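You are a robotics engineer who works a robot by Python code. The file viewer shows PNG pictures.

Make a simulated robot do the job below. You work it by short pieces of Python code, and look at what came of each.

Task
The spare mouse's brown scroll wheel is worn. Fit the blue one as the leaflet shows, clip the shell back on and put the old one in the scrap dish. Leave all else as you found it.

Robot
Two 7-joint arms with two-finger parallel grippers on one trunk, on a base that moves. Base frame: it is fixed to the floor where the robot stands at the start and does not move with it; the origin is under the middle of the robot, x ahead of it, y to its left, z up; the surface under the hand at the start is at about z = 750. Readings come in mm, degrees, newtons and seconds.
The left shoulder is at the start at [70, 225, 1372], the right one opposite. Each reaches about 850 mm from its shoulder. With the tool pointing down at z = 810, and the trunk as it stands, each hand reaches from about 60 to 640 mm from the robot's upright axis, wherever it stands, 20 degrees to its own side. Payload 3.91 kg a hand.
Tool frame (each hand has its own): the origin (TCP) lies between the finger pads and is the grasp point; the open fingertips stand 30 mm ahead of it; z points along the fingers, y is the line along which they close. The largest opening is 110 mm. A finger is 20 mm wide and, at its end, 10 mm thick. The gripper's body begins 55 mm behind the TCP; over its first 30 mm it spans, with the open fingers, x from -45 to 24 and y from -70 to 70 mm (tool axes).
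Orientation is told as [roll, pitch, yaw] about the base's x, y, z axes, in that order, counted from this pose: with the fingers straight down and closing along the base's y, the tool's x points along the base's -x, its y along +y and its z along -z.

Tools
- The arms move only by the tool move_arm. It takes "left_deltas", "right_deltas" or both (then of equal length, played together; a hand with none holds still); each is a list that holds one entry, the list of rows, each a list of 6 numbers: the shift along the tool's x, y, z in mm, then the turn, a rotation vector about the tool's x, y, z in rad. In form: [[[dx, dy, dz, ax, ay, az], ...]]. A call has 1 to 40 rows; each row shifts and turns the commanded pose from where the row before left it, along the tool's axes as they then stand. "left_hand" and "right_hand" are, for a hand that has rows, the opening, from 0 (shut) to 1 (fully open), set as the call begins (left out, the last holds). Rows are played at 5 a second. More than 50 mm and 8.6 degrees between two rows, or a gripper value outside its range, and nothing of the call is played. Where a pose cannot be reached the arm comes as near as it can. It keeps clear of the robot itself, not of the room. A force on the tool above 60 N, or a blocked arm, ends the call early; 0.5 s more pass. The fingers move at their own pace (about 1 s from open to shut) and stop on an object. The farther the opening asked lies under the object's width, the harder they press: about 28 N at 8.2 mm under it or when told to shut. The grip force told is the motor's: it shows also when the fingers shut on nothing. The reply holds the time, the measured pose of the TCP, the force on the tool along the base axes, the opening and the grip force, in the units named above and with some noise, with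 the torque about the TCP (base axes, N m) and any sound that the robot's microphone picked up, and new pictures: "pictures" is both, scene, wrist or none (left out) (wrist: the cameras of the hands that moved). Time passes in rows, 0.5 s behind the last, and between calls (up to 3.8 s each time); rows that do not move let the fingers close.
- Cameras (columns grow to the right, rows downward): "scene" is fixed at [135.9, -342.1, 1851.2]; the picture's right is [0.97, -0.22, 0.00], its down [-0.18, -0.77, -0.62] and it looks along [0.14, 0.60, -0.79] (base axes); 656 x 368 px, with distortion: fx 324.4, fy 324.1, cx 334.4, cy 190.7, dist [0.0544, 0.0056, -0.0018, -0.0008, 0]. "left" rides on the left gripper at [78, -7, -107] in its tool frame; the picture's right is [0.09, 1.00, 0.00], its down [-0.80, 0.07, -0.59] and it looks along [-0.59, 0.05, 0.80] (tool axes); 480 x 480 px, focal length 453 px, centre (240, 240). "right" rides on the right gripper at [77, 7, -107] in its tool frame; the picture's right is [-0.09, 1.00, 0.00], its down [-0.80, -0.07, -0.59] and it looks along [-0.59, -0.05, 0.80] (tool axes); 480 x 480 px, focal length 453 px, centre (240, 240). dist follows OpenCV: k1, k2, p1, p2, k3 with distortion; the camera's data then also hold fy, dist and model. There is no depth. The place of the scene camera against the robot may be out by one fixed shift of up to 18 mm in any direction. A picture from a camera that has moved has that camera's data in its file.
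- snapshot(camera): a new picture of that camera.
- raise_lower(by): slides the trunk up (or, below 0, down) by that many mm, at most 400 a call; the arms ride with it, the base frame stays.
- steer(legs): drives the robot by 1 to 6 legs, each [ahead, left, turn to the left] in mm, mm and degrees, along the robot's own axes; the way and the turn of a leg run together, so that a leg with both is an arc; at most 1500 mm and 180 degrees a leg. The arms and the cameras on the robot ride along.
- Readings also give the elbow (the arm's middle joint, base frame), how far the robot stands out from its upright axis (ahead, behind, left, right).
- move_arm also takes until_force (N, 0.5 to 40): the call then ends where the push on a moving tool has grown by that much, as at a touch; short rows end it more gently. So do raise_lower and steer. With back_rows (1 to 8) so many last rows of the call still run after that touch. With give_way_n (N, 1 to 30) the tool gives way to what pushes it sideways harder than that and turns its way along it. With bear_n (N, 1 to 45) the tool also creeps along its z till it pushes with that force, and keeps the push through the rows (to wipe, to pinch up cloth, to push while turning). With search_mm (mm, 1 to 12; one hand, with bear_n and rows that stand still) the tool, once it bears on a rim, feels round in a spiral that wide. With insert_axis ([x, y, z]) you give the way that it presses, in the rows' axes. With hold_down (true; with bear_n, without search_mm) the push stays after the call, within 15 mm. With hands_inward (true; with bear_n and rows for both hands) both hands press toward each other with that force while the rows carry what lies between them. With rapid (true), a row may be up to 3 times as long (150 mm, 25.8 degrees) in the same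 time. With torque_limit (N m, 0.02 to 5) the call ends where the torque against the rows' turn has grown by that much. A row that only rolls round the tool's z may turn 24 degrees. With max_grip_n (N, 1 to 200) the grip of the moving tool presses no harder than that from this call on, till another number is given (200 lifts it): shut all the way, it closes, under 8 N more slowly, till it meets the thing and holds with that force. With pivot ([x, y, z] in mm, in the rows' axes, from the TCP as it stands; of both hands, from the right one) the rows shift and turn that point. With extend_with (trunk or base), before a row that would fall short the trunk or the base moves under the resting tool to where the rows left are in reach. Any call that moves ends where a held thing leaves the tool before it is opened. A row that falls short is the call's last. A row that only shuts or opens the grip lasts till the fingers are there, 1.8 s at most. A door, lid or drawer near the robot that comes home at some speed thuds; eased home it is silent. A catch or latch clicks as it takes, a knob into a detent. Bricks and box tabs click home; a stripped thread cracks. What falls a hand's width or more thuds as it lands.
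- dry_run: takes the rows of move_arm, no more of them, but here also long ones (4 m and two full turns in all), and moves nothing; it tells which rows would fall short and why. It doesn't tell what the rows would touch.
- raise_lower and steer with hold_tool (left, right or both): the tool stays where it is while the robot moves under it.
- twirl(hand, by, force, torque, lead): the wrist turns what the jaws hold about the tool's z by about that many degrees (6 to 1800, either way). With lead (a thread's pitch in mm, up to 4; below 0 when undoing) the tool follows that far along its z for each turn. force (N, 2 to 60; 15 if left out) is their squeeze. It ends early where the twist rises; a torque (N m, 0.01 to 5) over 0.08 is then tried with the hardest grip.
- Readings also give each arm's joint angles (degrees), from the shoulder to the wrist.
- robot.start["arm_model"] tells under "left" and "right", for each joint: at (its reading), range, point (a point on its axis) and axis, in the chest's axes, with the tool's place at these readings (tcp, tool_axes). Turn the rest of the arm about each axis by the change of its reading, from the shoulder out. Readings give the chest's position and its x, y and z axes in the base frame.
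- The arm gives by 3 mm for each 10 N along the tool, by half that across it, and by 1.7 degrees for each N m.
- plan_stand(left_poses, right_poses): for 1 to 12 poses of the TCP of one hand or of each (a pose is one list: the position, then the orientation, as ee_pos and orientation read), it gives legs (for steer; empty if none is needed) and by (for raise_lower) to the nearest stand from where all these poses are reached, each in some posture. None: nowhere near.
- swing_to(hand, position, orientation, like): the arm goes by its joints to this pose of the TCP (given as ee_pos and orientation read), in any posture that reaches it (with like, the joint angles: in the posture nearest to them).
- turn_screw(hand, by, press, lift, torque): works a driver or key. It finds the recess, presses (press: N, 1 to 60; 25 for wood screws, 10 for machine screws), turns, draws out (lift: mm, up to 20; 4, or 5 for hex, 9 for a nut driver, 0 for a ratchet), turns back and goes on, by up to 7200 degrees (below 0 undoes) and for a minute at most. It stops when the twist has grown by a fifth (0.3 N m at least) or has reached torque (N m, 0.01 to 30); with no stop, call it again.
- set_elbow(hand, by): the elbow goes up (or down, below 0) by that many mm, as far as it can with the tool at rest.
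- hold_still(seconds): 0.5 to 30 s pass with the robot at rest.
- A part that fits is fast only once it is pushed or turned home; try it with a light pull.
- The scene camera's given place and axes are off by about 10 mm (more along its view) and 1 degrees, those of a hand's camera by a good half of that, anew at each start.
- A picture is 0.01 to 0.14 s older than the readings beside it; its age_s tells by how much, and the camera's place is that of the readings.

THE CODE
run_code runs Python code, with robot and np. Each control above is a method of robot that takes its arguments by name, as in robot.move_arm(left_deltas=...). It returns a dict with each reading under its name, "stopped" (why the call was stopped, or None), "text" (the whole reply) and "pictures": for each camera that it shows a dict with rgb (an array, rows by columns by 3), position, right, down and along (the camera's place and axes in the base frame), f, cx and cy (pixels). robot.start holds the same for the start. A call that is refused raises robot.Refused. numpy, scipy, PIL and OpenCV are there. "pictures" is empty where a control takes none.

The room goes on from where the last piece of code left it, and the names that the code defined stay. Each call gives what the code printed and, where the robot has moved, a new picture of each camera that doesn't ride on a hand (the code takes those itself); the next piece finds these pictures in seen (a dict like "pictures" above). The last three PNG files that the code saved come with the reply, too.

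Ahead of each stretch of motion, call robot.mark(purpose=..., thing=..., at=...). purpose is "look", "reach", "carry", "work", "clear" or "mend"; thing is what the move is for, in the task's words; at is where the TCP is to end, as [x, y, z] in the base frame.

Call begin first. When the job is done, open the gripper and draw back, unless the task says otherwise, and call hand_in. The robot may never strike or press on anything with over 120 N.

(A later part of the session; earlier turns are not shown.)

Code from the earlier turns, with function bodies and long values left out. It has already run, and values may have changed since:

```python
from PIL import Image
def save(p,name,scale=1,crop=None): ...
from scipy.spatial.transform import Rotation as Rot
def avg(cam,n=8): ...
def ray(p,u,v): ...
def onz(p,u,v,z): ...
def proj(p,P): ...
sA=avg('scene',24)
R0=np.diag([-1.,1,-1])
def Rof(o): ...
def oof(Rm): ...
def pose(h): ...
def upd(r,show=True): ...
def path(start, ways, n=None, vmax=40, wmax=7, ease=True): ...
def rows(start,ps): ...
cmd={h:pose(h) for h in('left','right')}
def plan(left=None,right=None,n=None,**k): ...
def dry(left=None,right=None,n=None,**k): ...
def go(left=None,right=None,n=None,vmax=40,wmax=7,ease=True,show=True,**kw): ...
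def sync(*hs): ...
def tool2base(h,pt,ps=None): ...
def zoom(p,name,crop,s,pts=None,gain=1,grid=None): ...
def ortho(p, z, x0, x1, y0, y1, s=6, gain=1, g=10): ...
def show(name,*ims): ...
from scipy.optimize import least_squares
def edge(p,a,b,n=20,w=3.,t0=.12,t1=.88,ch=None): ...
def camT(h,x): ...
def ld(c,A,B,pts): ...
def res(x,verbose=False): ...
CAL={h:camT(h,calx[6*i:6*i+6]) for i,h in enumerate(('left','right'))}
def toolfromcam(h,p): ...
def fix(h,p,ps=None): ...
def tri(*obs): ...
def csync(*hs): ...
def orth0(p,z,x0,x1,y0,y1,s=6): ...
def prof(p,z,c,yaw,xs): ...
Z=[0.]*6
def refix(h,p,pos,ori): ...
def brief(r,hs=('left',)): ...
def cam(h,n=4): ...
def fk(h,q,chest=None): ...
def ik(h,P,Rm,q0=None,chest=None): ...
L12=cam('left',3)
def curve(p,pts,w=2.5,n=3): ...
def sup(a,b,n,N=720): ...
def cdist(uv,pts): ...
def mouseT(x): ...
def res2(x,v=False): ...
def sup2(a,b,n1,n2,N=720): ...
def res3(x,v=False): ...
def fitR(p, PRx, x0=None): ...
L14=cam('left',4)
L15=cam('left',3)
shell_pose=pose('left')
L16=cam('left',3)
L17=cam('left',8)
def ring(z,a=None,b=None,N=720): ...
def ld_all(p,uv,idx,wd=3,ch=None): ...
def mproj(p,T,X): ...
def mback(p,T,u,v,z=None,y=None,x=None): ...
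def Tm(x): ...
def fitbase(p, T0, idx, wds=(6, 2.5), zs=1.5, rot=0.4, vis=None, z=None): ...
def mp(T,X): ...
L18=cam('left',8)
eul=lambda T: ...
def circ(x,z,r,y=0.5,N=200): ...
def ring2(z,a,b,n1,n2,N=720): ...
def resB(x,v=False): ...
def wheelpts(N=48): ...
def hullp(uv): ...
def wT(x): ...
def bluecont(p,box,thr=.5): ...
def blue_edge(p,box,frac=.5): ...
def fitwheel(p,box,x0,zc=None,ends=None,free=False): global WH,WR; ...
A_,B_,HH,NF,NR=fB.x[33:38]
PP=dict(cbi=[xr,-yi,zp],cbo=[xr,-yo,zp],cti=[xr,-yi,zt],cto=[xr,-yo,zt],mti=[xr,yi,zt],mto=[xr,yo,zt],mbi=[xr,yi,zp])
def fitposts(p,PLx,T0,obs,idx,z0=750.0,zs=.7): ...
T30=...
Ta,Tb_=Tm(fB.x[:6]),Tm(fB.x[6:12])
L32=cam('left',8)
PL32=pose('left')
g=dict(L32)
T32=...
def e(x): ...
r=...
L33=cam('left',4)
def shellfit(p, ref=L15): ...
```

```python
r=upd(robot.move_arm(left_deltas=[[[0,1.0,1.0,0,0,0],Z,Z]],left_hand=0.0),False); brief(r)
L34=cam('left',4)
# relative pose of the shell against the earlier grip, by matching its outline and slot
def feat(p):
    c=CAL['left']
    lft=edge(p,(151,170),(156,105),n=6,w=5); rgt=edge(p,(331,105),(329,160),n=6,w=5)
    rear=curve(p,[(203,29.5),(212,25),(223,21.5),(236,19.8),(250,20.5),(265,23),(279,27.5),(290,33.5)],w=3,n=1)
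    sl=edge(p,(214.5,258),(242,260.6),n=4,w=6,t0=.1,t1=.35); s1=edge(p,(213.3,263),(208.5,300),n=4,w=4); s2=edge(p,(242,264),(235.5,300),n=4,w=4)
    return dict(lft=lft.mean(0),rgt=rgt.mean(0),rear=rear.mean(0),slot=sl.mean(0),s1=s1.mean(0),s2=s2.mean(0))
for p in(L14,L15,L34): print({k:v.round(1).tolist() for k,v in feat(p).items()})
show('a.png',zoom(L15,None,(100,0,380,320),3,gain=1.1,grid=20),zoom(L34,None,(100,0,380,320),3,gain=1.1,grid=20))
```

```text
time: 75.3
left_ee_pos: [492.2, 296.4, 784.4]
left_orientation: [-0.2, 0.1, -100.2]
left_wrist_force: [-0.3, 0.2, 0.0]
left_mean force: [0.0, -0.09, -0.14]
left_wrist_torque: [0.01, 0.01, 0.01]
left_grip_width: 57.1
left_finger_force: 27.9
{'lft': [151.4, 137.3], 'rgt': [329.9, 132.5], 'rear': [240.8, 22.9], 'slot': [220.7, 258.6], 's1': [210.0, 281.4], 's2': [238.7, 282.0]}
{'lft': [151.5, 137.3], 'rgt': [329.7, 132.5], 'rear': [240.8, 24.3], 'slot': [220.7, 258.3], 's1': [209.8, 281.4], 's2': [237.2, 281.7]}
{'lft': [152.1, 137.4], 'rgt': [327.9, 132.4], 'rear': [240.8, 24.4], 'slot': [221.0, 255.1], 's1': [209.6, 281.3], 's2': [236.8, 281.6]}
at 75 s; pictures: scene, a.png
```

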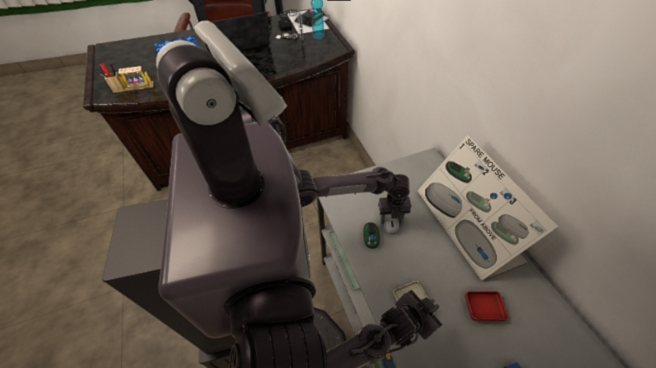

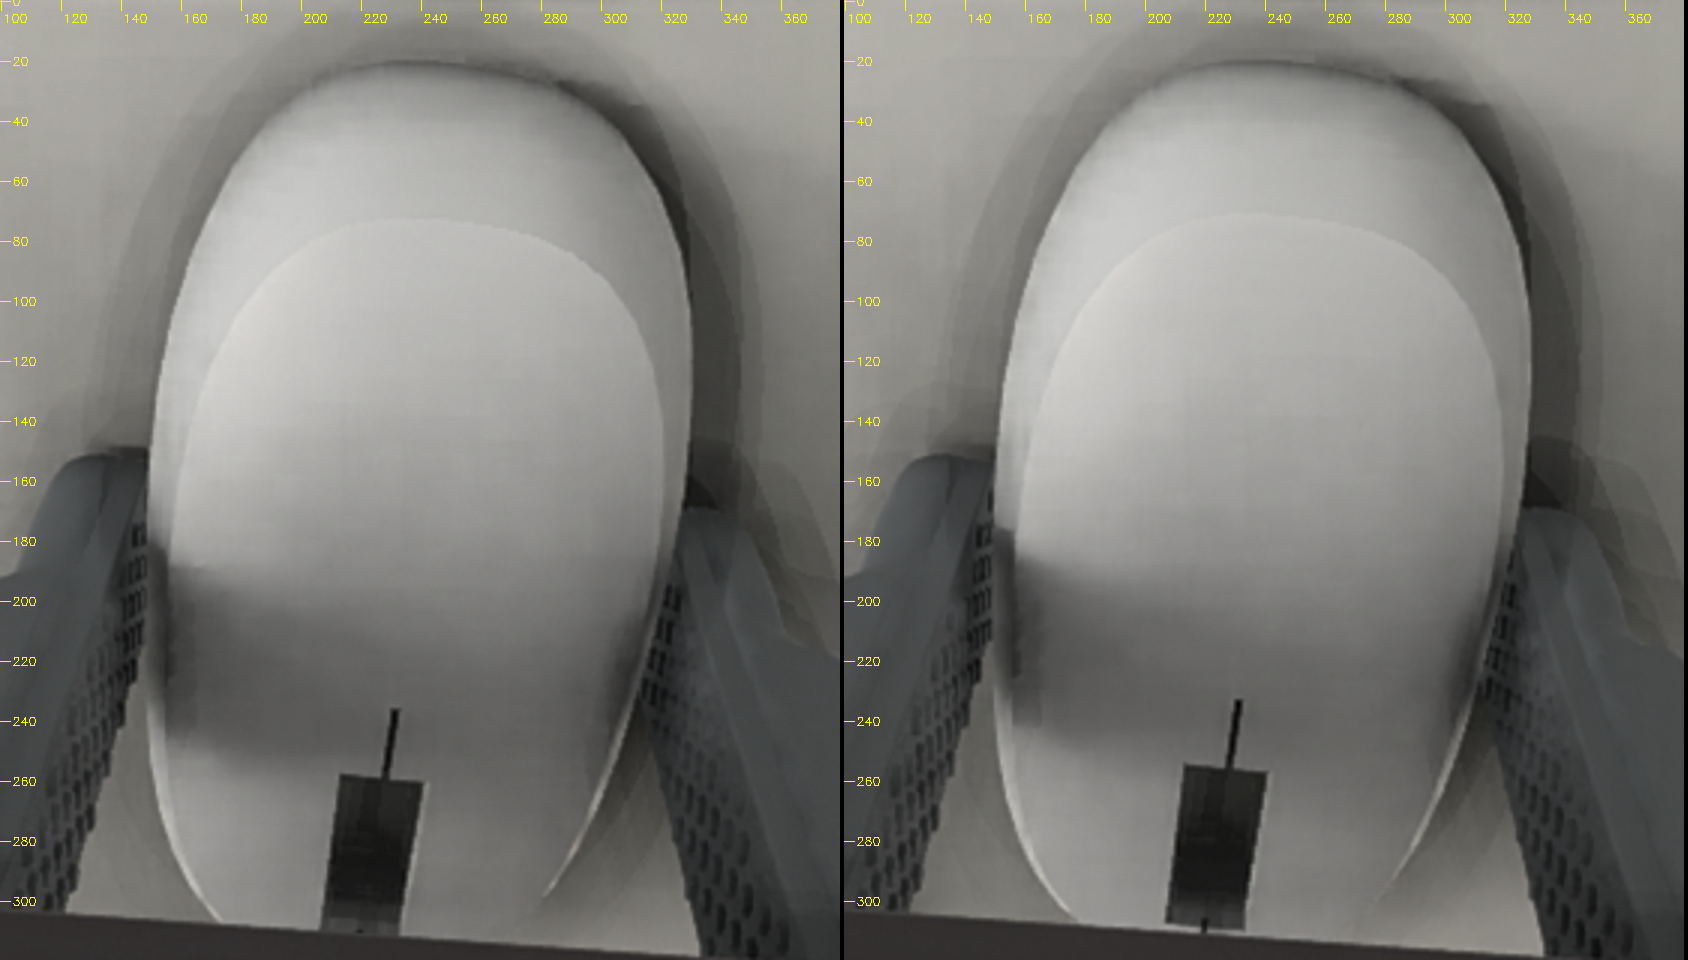

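```python
ts=np.array([-2.1,-0.1,41.9]); yb=eul(T32)[5]; Rs=Rof([0,0,yb+1.6])
home=np.array([T32[0][0],T32[0][1],750.4])-Rs@ts; print(home)
sync('left')
robot.mark(purpose='carry',thing="the mouse's shell",at=list(map(float,home.round())))
r=go(left=[([486,293,815],[0,0,-100.3]),([455,279,833],[0,0,-101]),(home+[4,2,38],Rs),(home+[0,0,24],Rs),(home+[0,0,13],Rs)],vmax=22,show=False); brief(r)
L35=cam('left',8); PL35=pose('left')
g=dict(L35); g['rgb']=255*(L35['rgb']/255)**0.8
zoom(g,'a.png',(130,0,350,320),4,mproj(L35,T32,ring(HH,N=73)),grid=10);
zoom(g,'b.png',(160,0,330,80),8,mproj(L35,T32,ring(HH,N=73)),grid=10);
```

```text
[400.16418676 255.37961688 792.3       ]
time: 77.7
left_ee_pos: [398.3, 255.6, 804.6]
left_orientation: [0.2, 0.1, -102.1]
left_wrist_force: [0.0, 0.4, -0.4]
left_wrist_torque: [0.01, 0.06, 0.04]
left_grip_width: 56.9
left_finger_force: 28.0
at 78 s; pictures: scene, a.png, b.png
```

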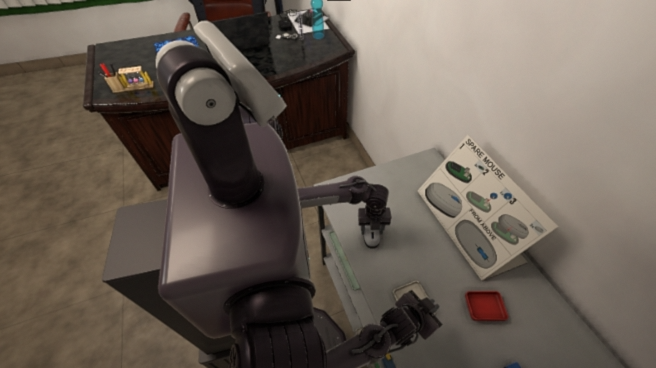

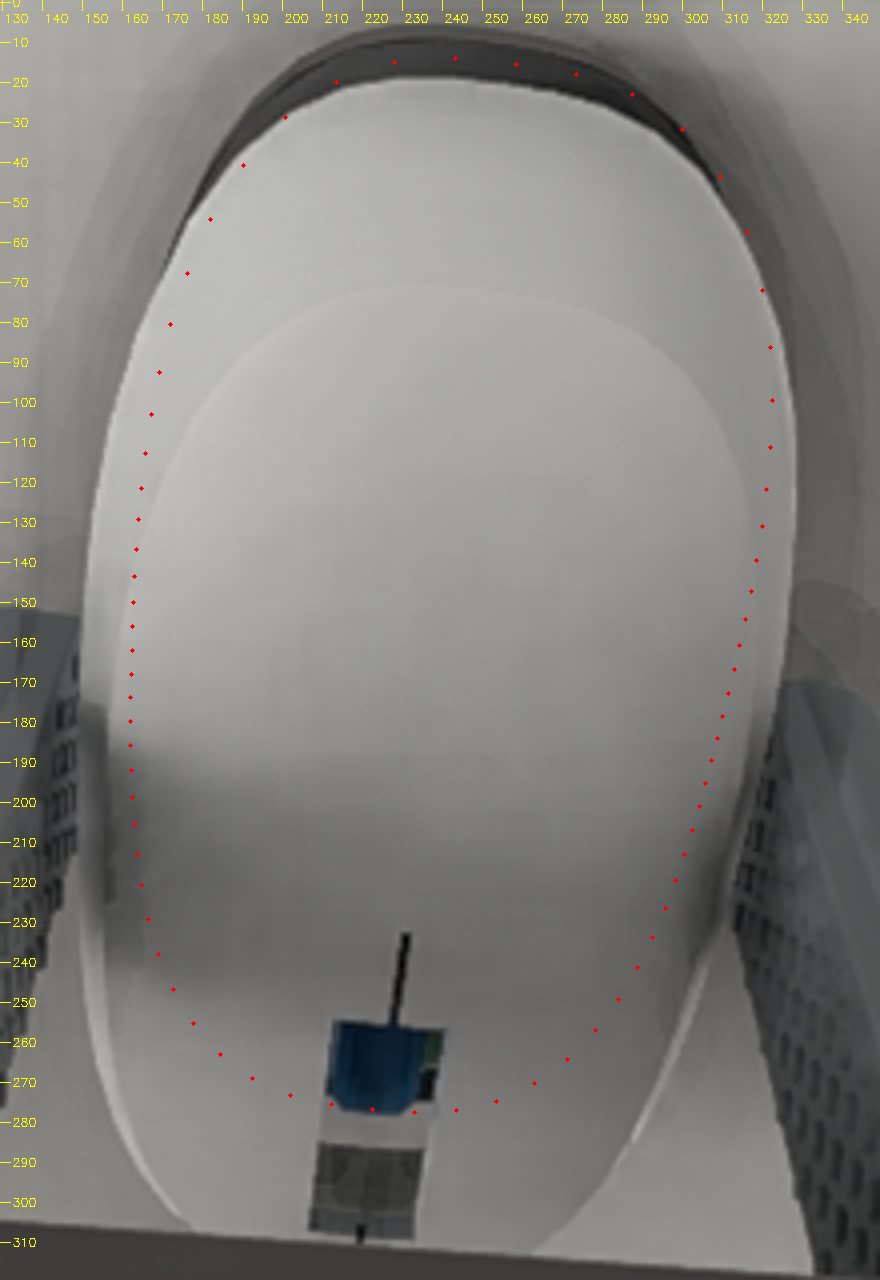

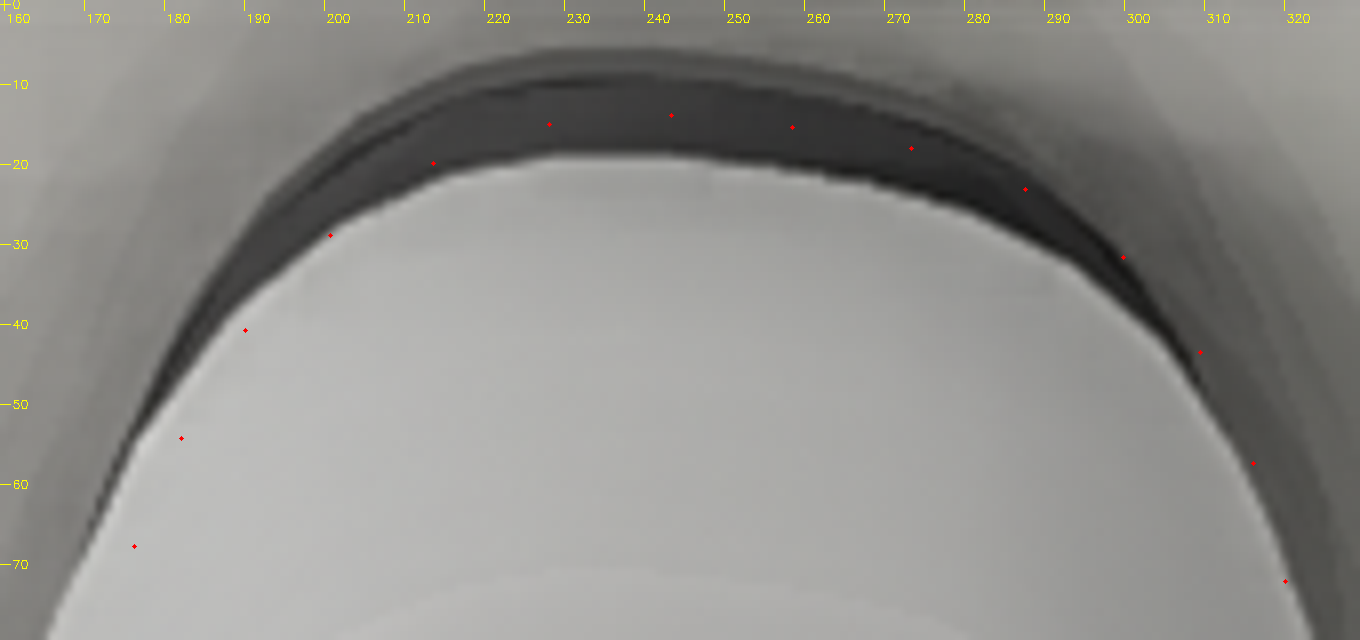

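```python
bt=curve(L35,[(173,61),(178,50),(184,39),(191,28.5),(199,20.5),(208,14.8),(220,10.6),(235,8.8),(250,9.7),(265,12.3),(278,16.3),(289,22.3),(298,30.5),(305,40)],w=1.5,n=2)
sr=curve(L35,[(178,52.5),(186,41.5),(194,33),(203,26.7),(214,21.7),(228,18.8),(243,19),(258,20.8),(272,23.7),(284,28),(295,34.5),(304,42.5)],w=2,n=2)
def rel(p,PLx,bt,sr,wheel_u,zb=750.8,wyy=-0.5):
    def eb(x):
        T=Tm([x[0],x[1],zb,0,0,x[2]]); q=mproj(p,T,[[24.5+12.2*np.cos(.7),wyy,25.3+12.2*np.sin(.7)]])[0]
        return np.r_[cdist(mproj(p,T,ring(HH)),bt)/.4,(q[0]-wheel_u)/.5,(x[2]-yb)/.5]
    s=least_squares(eb,[T32[0][0],T32[0][1],yb],loss='soft_l1'); T=Tm([s.x[0],s.x[1],zb,0,0,s.x[2]])
    tb=PLx[1].T@(T[0]-PLx[0]); Qb_=PLx[1].T@T[1]
    print('base',s.x.round(2),s.fun[:-2].std().round(2),s.fun[-2:].round(1),'in tool',tb.round(2),'nose dir',Qb_[:,0].round(4))
    c=CAL['left']
    def es(x):
        T=(np.array([x[0],x[1],41.9]),R0@Rot.from_euler('z',x[2],degrees=True).as_matrix())
        mid=[mback(c,T,*uv,z=zz)[1] for uv,zz in(((227,255.6),36),((219.8,308.3),32))]
        return np.r_[cdist(mproj(c,T,ring(HH)),sr)/.4,np.array(mid)/.15]
    s2=least_squares(es,[-2.1,0,-1.6],loss='soft_l1'); print('shell',s2.x.round(2),s2.fun[:-2].std().round(2),s2.fun[-2:].round(1))
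    nose=R0@Rot.from_euler('z',s2.x[2],degrees=True).as_matrix()[:,0]; print('shell nose dir',nose.round(4))
    print('move',(tb-[s2.x[0],s2.x[1],41.9]).round(2),'turn z',np.cross(nose,Qb_[:,0])[2].round(4))
rel(L35,PL35,bt,sr,222.2)
```

```text
base [ 398.34  254.66 -103.16] 1.79 [-0.   0.7] in tool [-1.01  0.05 53.8 ] nose dir [-0.9998 -0.0186 -0.0018]
shell [-1.71 -0.07 -1.63] 0.55 [-2.4  0.4]
shell nose dir [-0.9996 -0.0285  0.    ]
move [ 0.7   0.12 11.9 ] turn z -0.0099
at 78 s; pictures: none, as the robot has not moved
```

```python
r=upd(robot.move_arm(left_deltas=[[[0.4,0.1,2.5,0,0,-0.004],[0.3,0,2.5,0,0,-0.003],[0,0,2,0,0,0]]+[[0,0,1,0,0,0]]*8],until_force=3.0),False); brief(r)
L36=cam('left',6); PL36=pose('left')
g=dict(L36); g['rgb']=255*(L36['rgb']/255)**0.8
g0=dict(L12); g0['rgb']=255*(L12['rgb']/255)**0.8
show('a.png',zoom(g0,None,(130,0,350,320),3,grid=20),zoom(g,None,(130,0,350,320),3,grid=20))
```

```text
time: 80.3
left_ee_pos: [399.7, 254.9, 793.2]
left_orientation: [0.0, 0.1, -101.5]
left_wrist_force: [0.0, 0.0, -0.6]
left_wrist_torque: [0.06, 0.01, -0.02]
left_grip_width: 56.9
left_finger_force: 27.9
heard: snap
stopped in row 10 (left hand): the force on the tool changed by as much as was asked; the commanded pose now lies on the row's line, as far along as the tool got
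at 80 s; pictures: scene, a.png
```

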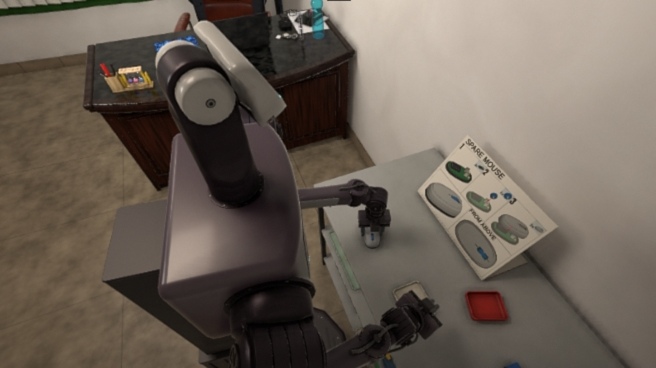

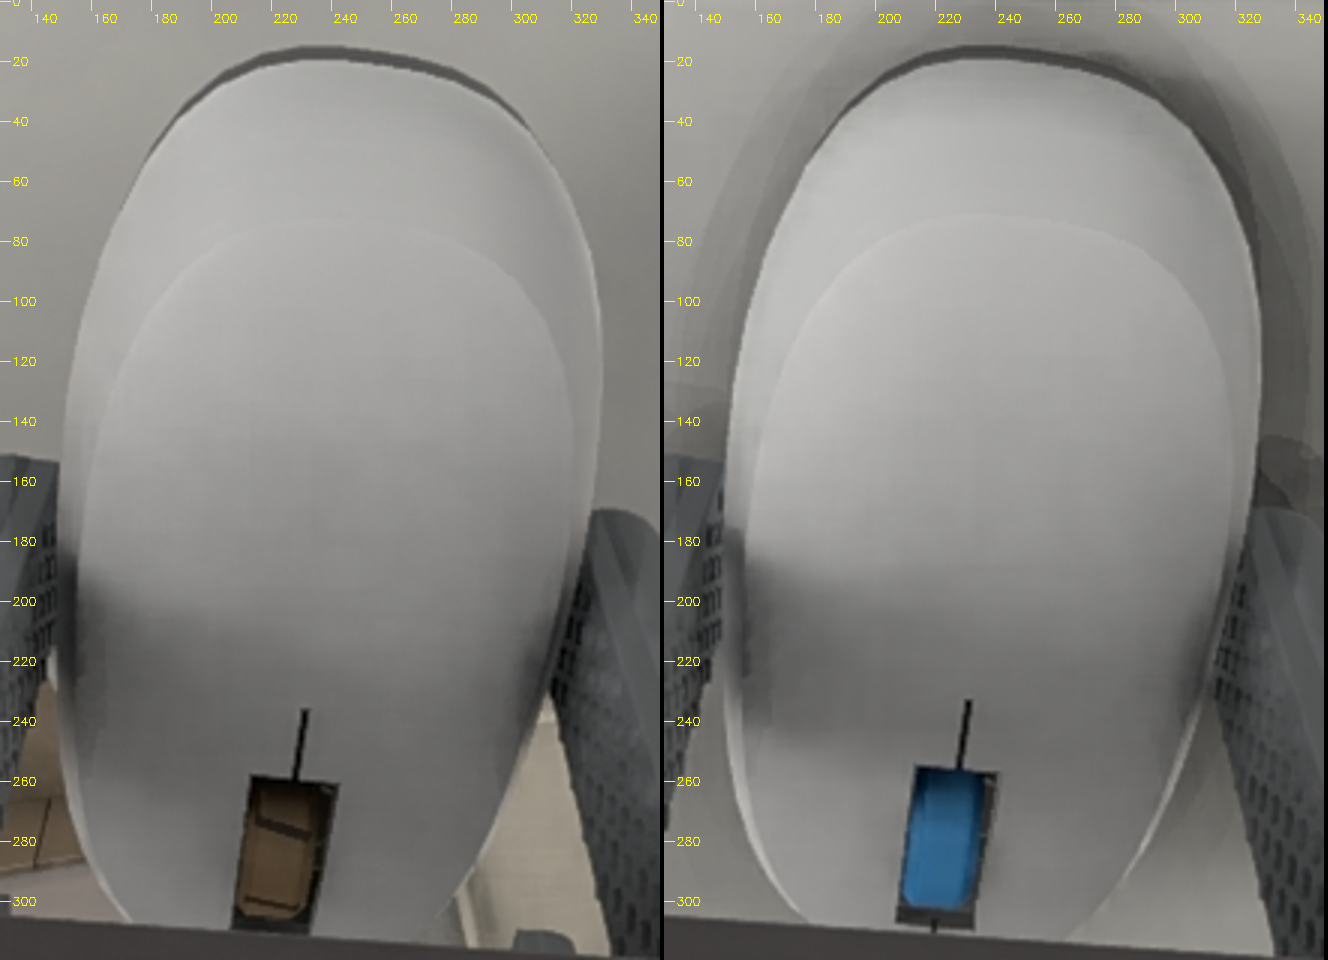

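```python
sync('left')
robot.mark(purpose='carry',thing="the spare mouse",at=[372,269,792])
r=upd(robot.move_arm(left_deltas=[[[0,0,-3,0,0,0],[0,0,-6,0,0,0],[0,0,-5,0,0,0]]]),False); brief(r)
L37=cam('left',4)
g=dict(L37); g['rgb']=255*(L37['rgb']/255)**0.8
show('a.png',zoom(g0,None,(130,0,350,320),3,grid=20),zoom(g,None,(130,0,350,320),3,grid=20))
R11=cam('right',4)
dc=[(1154-964)/2,(95)/2]
zoom(R11,'b.png',(50,10,230,130),7,gain=1.4,grid=10);
```

```text
time: 81.2
left_ee_pos: [400.1, 255.8, 807.0]
left_orientation: [0.1, 0.1, -101.5]
left_wrist_force: [0.6, 0.1, -1.8]
left_wrist_torque: [-0.03, -0.01, 0.01]
left_grip_width: 56.9
left_finger_force: 28.4
at 81 s; pictures: scene, a.png, b.png
```

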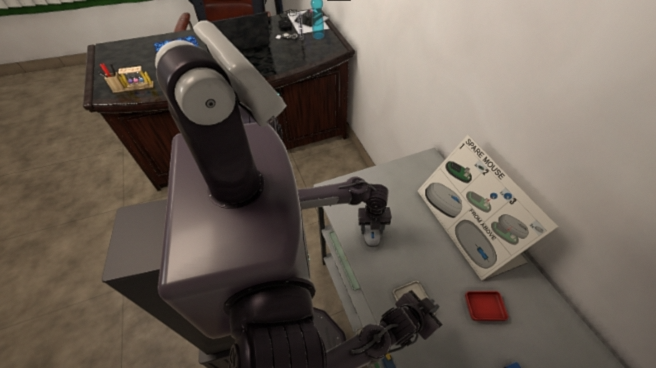

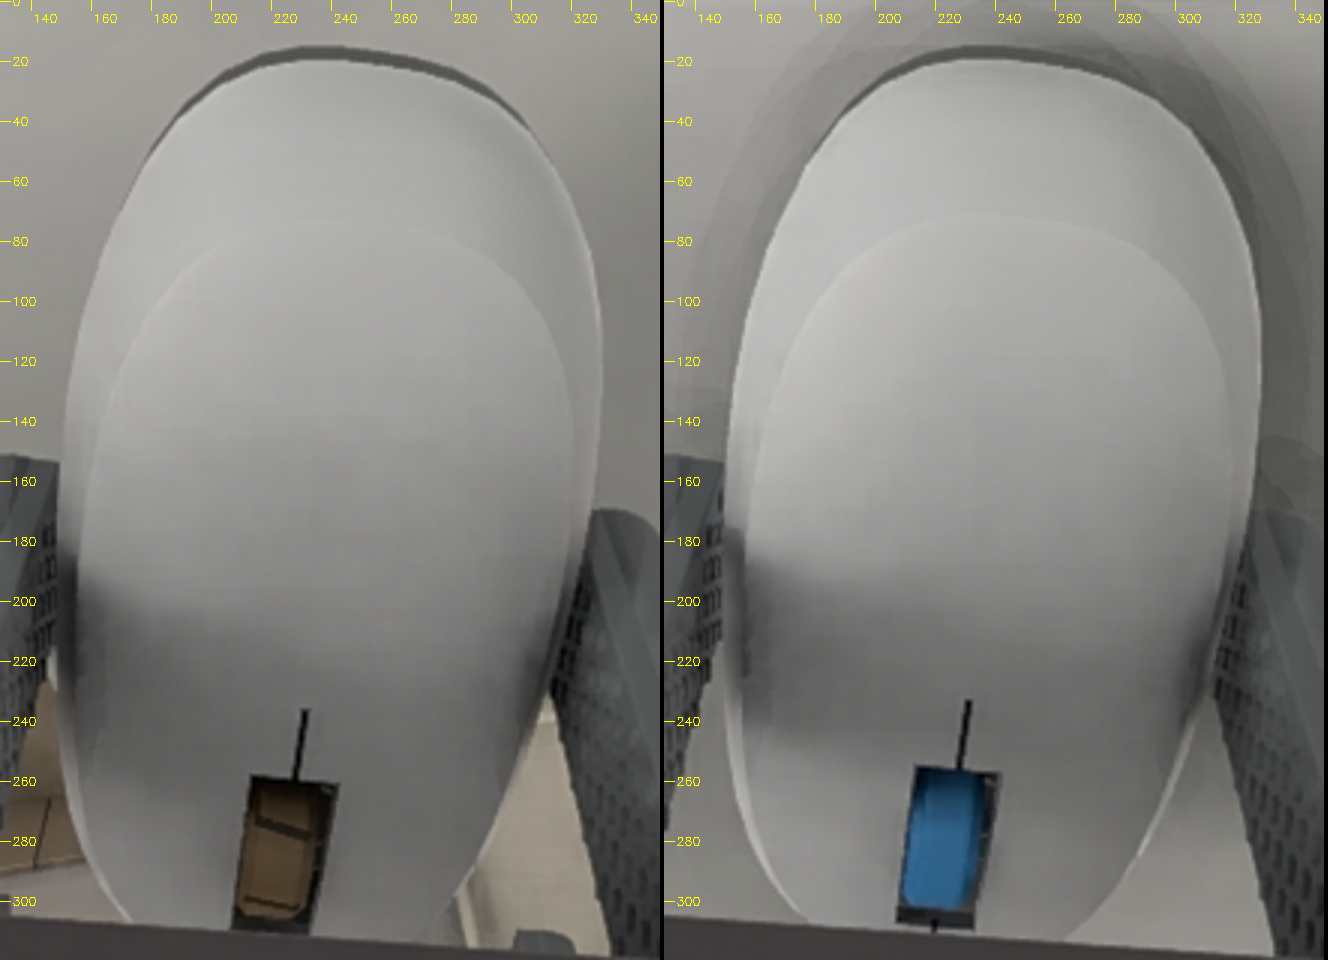

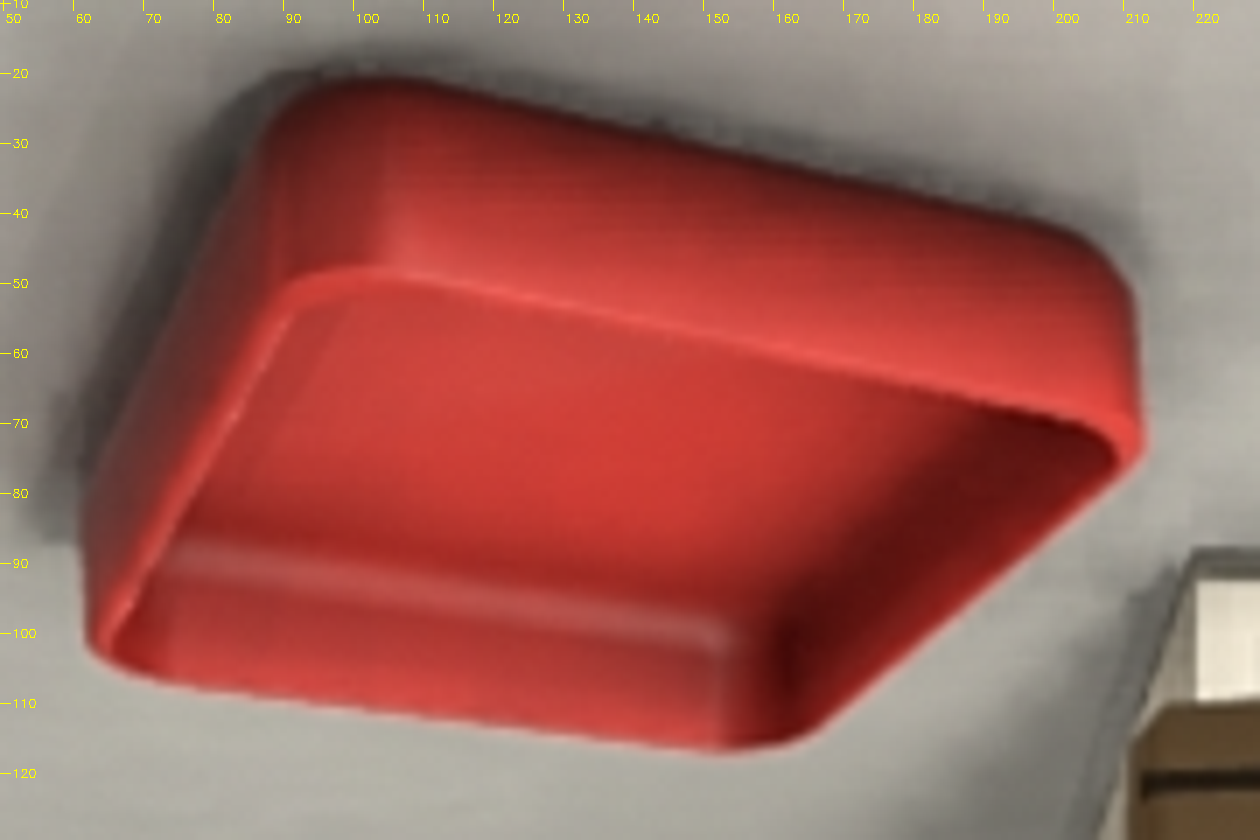

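```python
sync('left')
r=go(left=[([386,262,812],[0,0,-45]),([372.5,269,799],[0,0,13])],show=False); brief(r)
r=upd(robot.move_arm(left_deltas=[[[0,0,2,0,0,0]]*2+[[0,0,1.0,0,0,0]]*8],until_force=4),False); brief(r)
for z in(770,775): print(z,[onz(R11,*uv,z).round() for uv in[(95,48.5),(212,72),(160,116),(63,103)]])
print([onz(R11,*uv,750).round() for uv in[(110,21),(198,41.5)]],[onz(R11,*uv,772).round() for uv in[(110,48.5),(198,67)]])
print([onz(sA,310+u/4,120+v/4,772).round() for u,v in[(625,688),(755,686),(795,798),(650,800)]])
sG=avg('scene',12); zoom(sG,'a.png',(440,280,560,368),10,gain=1.8);
```

```text
time: 85.8
left_ee_pos: [371.7, 268.7, 796.8]
left_orientation: [-0.3, 0.0, 12.7]
left_wrist_force: [0.7, -0.5, -1.1]
left_wrist_torque: [0.01, -0.07, 0.04]
left_grip_width: 56.9
left_finger_force: 28.0
time: 87.7
left_ee_pos: [371.8, 268.8, 792.7]
left_orientation: [-0.3, 0.0, 12.6]
left_wrist_force: [-0.5, -0.3, 0.8]
left_wrist_torque: [0.0, 0.02, 0.02]
left_grip_width: 56.9
left_finger_force: 27.4
stopped in row 7 (left hand): the force on the tool changed by as much as was asked; the commanded pose now lies on the row's line, as far along as the tool got
770 [array([ 619., -114.,  770.]), array([638., -33., 770.]), array([736., -56., 770.]), array([ 716., -137.,  770.])]
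775 [array([ 609., -114.,  775.]), array([628., -36., 775.]), array([722., -58., 775.]), array([ 703., -137.,  775.])]
[array([ 621., -104.,  750.]), array([635., -43., 750.])] [array([ 613., -105.,  772.]), array([628., -45., 772.])]
[array([661., -37., 772.]), array([767., -58., 772.]), array([ 749., -146.,  772.]), array([ 637., -124.,  772.])]
at 88 s; pictures: scene, a.png
```

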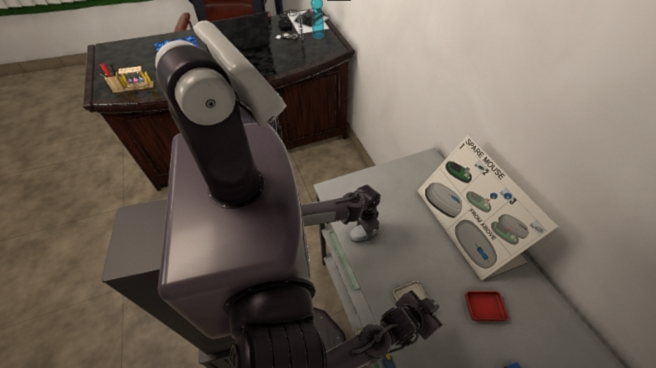

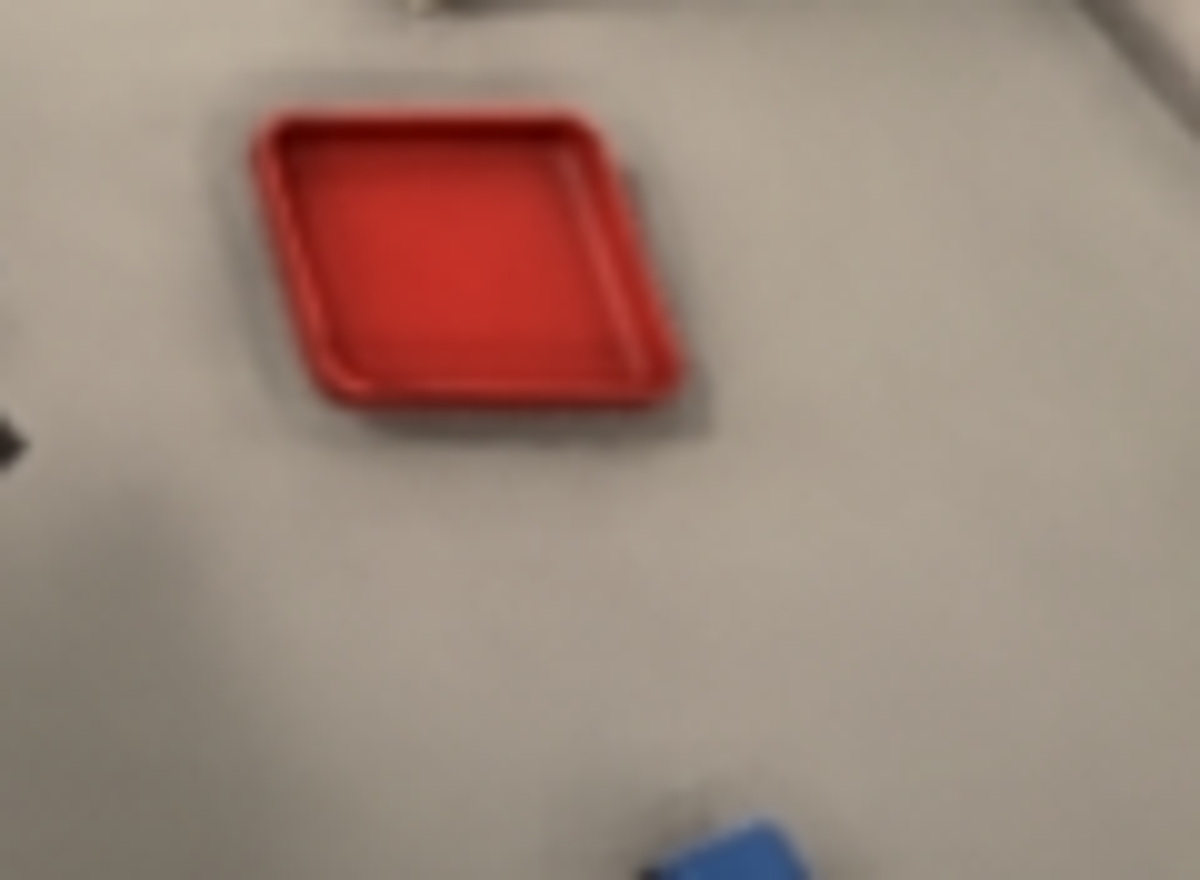

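```python
robot.mark(purpose='clear',thing="the spare mouse",at=[368,275,895])
r=upd(robot.move_arm(left_deltas=[[Z,Z,Z,[0,0,-6,0,0,0],[0,0,-16,0,0,0],[1,1,-26,0,0,0],[1,2,-28,0,0,0],[1,2,-18,0,0,0],[0,1,-8,0,0,0]]],left_hand=1.0),False); brief(r)
L38=cam('left',4); save(L38,'a.png',2)
sync()
dry(right=[([500,-85,888],[0,-44,-8]),([640,-85,840],[0,-38,-5]),([672,-85,791],[0,-38,-5])]);
print(robot.plan_stand(right_poses=[[672,-85,791,0,-38,-5]]))
```

```text
time: 91.1
left_ee_pos: [367.4, 273.7, 895.1]
left_orientation: [0.2, 0.0, 13.1]
left_wrist_force: [0.3, 0.1, -0.1]
left_wrist_torque: [0.0, -0.05, 0.02]
left_grip_width: 109.5
left_finger_force: 0.1
right hand would fall short: row 13 (row 13: the arm is stretched; short by 5.0 mm and 0.0 degrees; the last pose is in reach with the trunk moved by -100.0 mm; with extend_with the robot looks for a place from which the rows are in reach)
{'stopped': None, 'text': 'legs: []\nby: -300.0', 'legs': [], 'by': -300.0, 'pictures': {}}
at 91 s; pictures: scene, a.png
```

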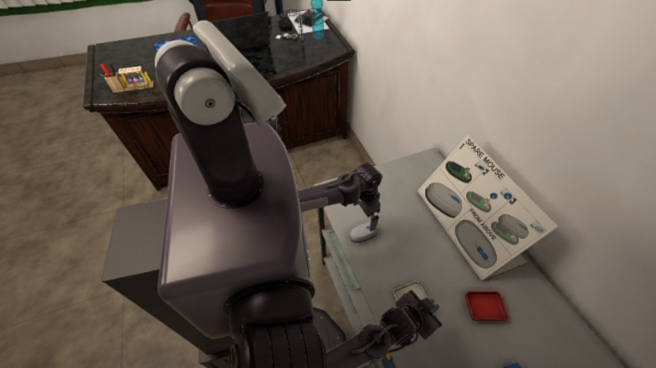

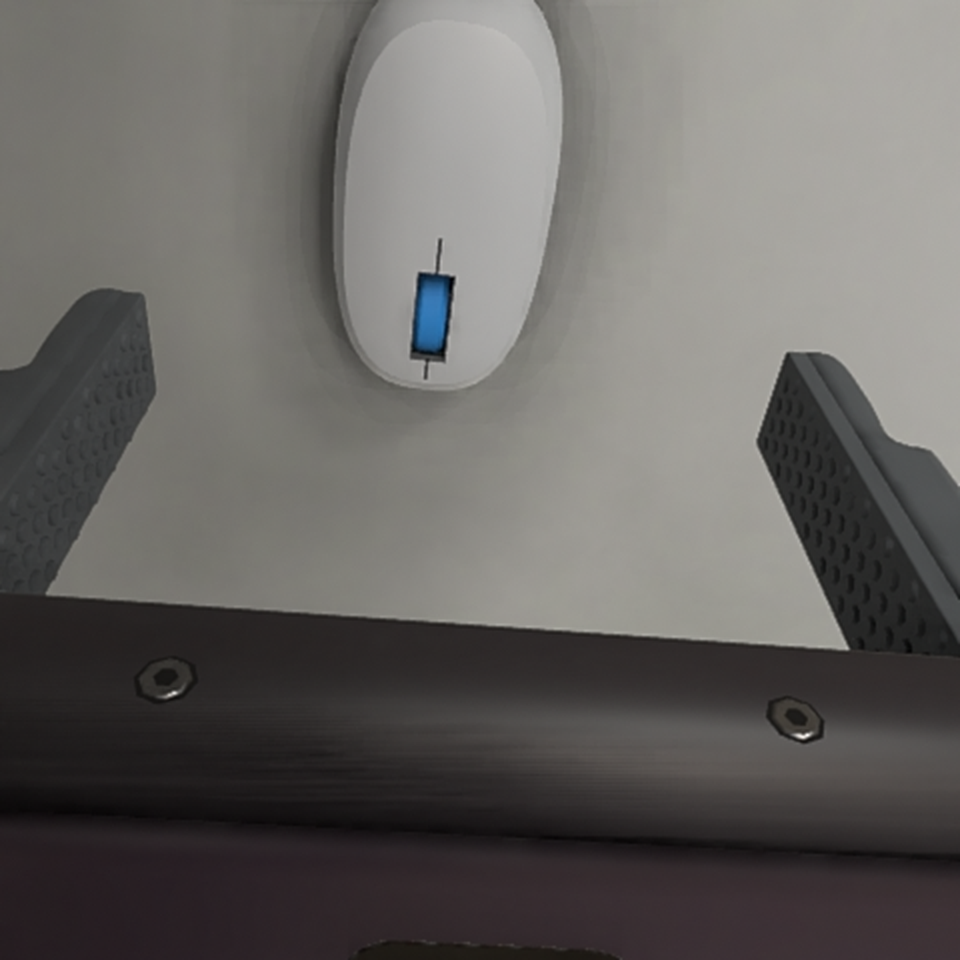

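```python
for tgt,o in(([660,-92,787],[0,-42,10]),([655,-92,787],[0,-42,5]),([660,-92,787],[0,-42,0])):
    print(ik('right',np.array(tgt,float),Rof(o)))
    dry(right=[([500,-85,888],[0,-44,-8]),([635,-90,835],o),(tgt,o)]);
```

```text
(array([ 33.,  -8., -10.,  25.,   3., -17.,   0.]), np.float64(0.1), array([ 245., -181., 1132.]))
every row is in reach
(array([ 31.,  -9., -11.,  27.,   8., -17.,   3.]), np.float64(0.0), array([ 237., -174., 1128.]))
every row is in reach
(array([ 35., -11., -13.,  20.,  13., -15.,   8.]), np.float64(0.1), array([ 254., -164., 1143.]))
every row is in reach
at 91 s; pictures: scene
```

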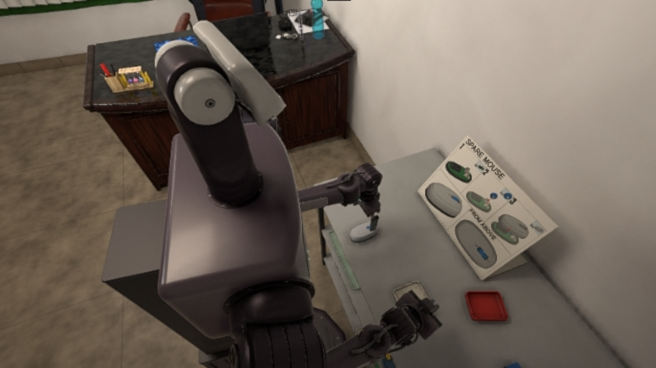

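```python
robot.mark(purpose='carry',thing="the old brown wheel",at=[658,-90,789])
r=go(right=[([505,-87,886],[0,-45,-6])],show=False); brief(r,('right',))
R12=cam('right',5)
im=zoom(R12,None,(0,0,480,260),3,gain=1.3); Image.fromarray(im[::-1,::-1]).save('a.png')
```

```text
time: 92.8
right_ee_pos: [505.0, -85.5, 884.6]
right_orientation: [-0.1, -45.0, -5.6]
right_wrist_force: [-0.1, -0.6, -0.1]
right_wrist_torque: [-0.01, 0.0, -0.02]
right_grip_width: 6.8
right_finger_force: 28.2
at 93 s; pictures: scene, a.png
```

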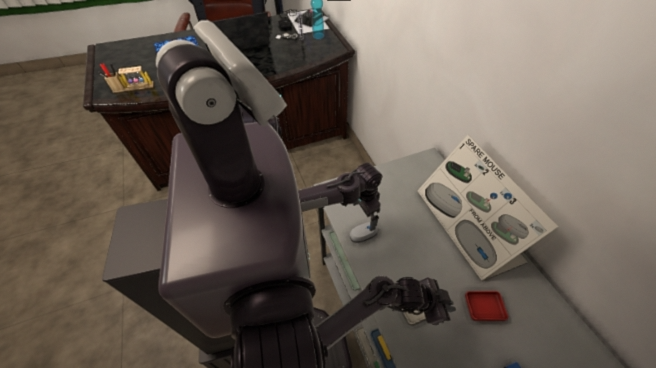

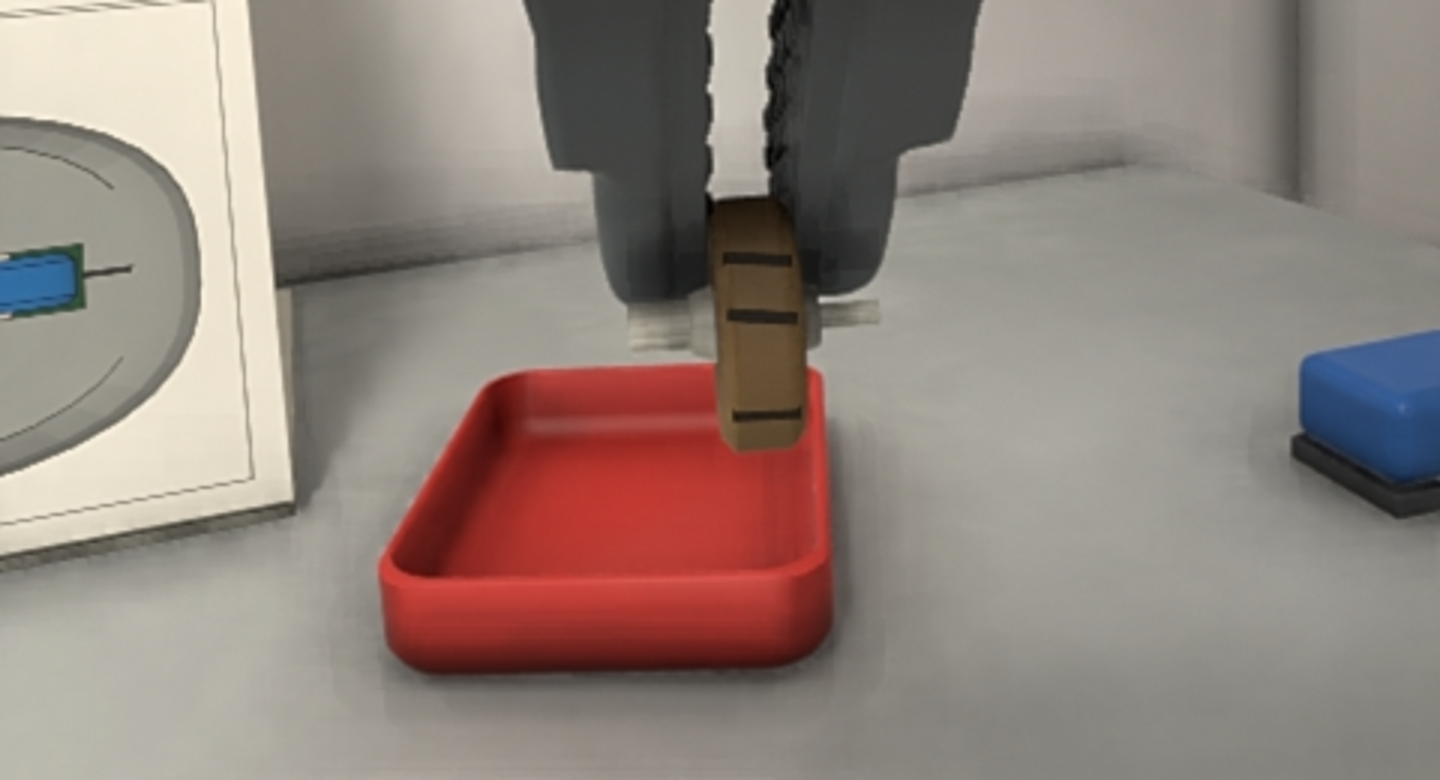

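```python
uv=lambda X,Y:(480-X/3-.5,260-Y/3-.5)
print('rim',[onz(R12,*uv(*q),769).round() for q in[(385,575),(828,562),(820,370),(500,375)]],'foot',[onz(R12,*uv(*q),750).round() for q in[(430,672),(770,667)]],[onz(R12,*uv(*q),769).round() for q in[(430,586),(770,578)]])
sync('right')
o=[0,-42,3]
r=go(right=[([610,-86,850],[0,-43,0]),([652,-84,820],o),([659,-84,798],o)],vmax=30,show=False); brief(r,('right',))
R13=cam('right',4)
im=zoom(R13,None,(0,0,480,300),3,gain=1.3); Image.fromarray(im[::-1,::-1]).save('a.png')
```

```text
rim [array([638., -32., 769.]), array([ 619., -117.,  769.]), array([ 714., -138.,  769.]), array([737., -55., 769.])] foot [array([633., -40., 750.]), array([ 618., -104.,  750.])] [array([631., -41., 769.]), array([ 617., -105.,  769.])]
time: 95.0
right_ee_pos: [659.6, -84.0, 798.9]
right_orientation: [0.4, -42.0, 2.6]
right_wrist_force: [0.1, 1.4, 0.1]
right_wrist_torque: [-0.04, -0.01, 0.03]
right_grip_width: 6.8
right_finger_force: 28.4
at 95 s; pictures: scene, a.png
```

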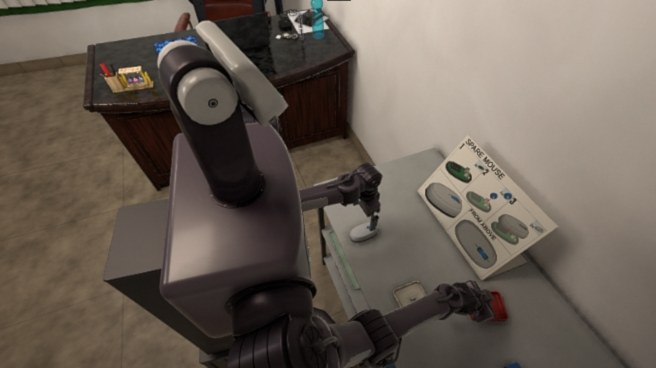

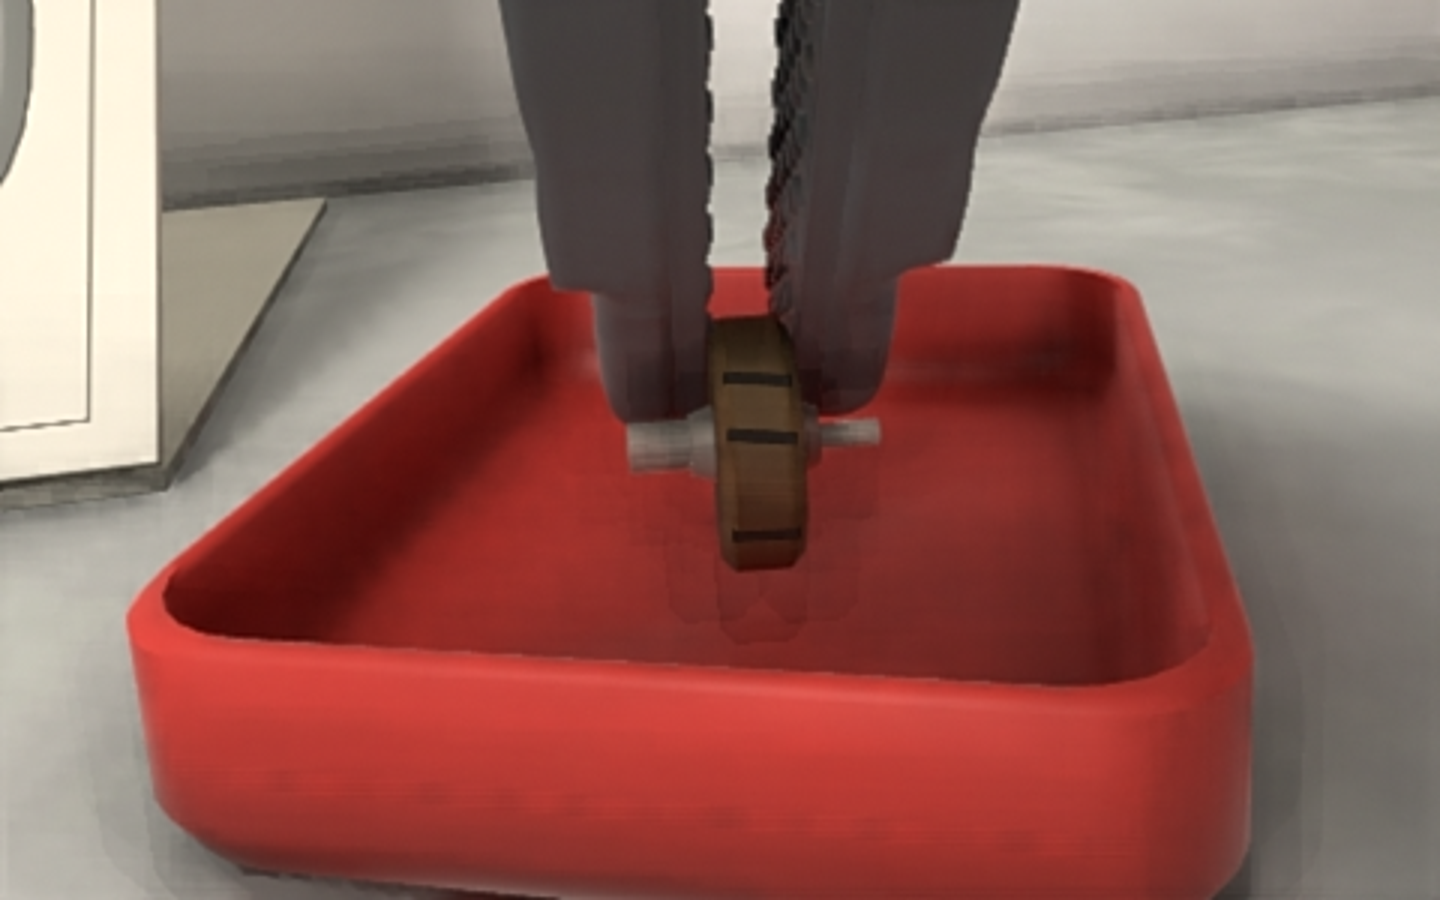

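```python
sync('right'); dn=cmd['right'][1].T@np.array([0,0,-1.])
r=upd(robot.move_arm(right_deltas=[[list(np.r_[dn*k,0,0,0]) for k in(2.5,2,1.5,1.2,1.2,1.2,1.2,1.2)]],until_force=2.5),False); brief(r,('right',))
robot.mark(purpose='clear',thing="the old brown wheel",at=[545,-88,890])
r=upd(robot.move_arm(right_deltas=[[Z,Z]],right_hand=0.28),False); brief(r,('right',))
sync('right'); p0=cmd['right'][0]
r=go(right=[(p0+[-8,0,32],o),([545,-88,890],[0,-36,3])],vmax=32,show=False); brief(r,('left','right'))
R14=cam('right',5); sH=avg('scene',12); L39=cam('left',4)
im=zoom(R14,None,(60,0,420,260),3,gain=1.3); Image.fromarray(im[::-1,::-1]).save('a.png')
show('b.png',zoom(sA,None,(310,130,570,368),3,gain=1.4),zoom(sH,None,(310,130,570,368),3,gain=1.4))
save(L39,'c.png',3,(140,0,320,220))
```

```text
time: 96.6
right_ee_pos: [660.6, -83.7, 793.3]
right_orientation: [0.4, -42.0, 2.6]
right_wrist_force: [0.9, -0.2, 1.3]
right_wrist_torque: [0.0, -0.01, 0.01]
right_grip_width: 6.8
right_finger_force: 28.5
stopped in row 6 (right hand): the force on the tool changed by as much as was asked; the commanded pose now lies on the row's line, as far along as the tool got
time: 98.4
right_ee_pos: [658.8, -84.6, 794.4]
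right_orientation: [0.4, -41.9, 2.7]
right_wrist_force: [-0.2, -0.2, -0.3]
right_mean force: [-0.05, -0.1, 0.26]
right_wrist_torque: [0.01, -0.04, -0.04]
right_grip_width: 30.9
right_finger_force: 0.1
time: 100.7
left_ee_pos: [367.3, 273.9, 894.8]
left_orientation: [0.2, 0.0, 13.1]
left_wrist_force: [-0.1, -0.3, 0.9]
left_wrist_torque: [0.02, 0.01, -0.03]
left_grip_width: 109.5
left_finger_force: 0.0
right_ee_pos: [545.9, -87.9, 891.2]
right_orientation: [-0.3, -36.1, 3.2]
right_wrist_force: [0.7, 0.3, 0.1]
right_wrist_torque: [-0.01, 0.0, 0.0]
right_grip_width: 30.9
right_finger_force: 0.1
at 101 s; pictures: scene, a.png, b.png, c.png
```

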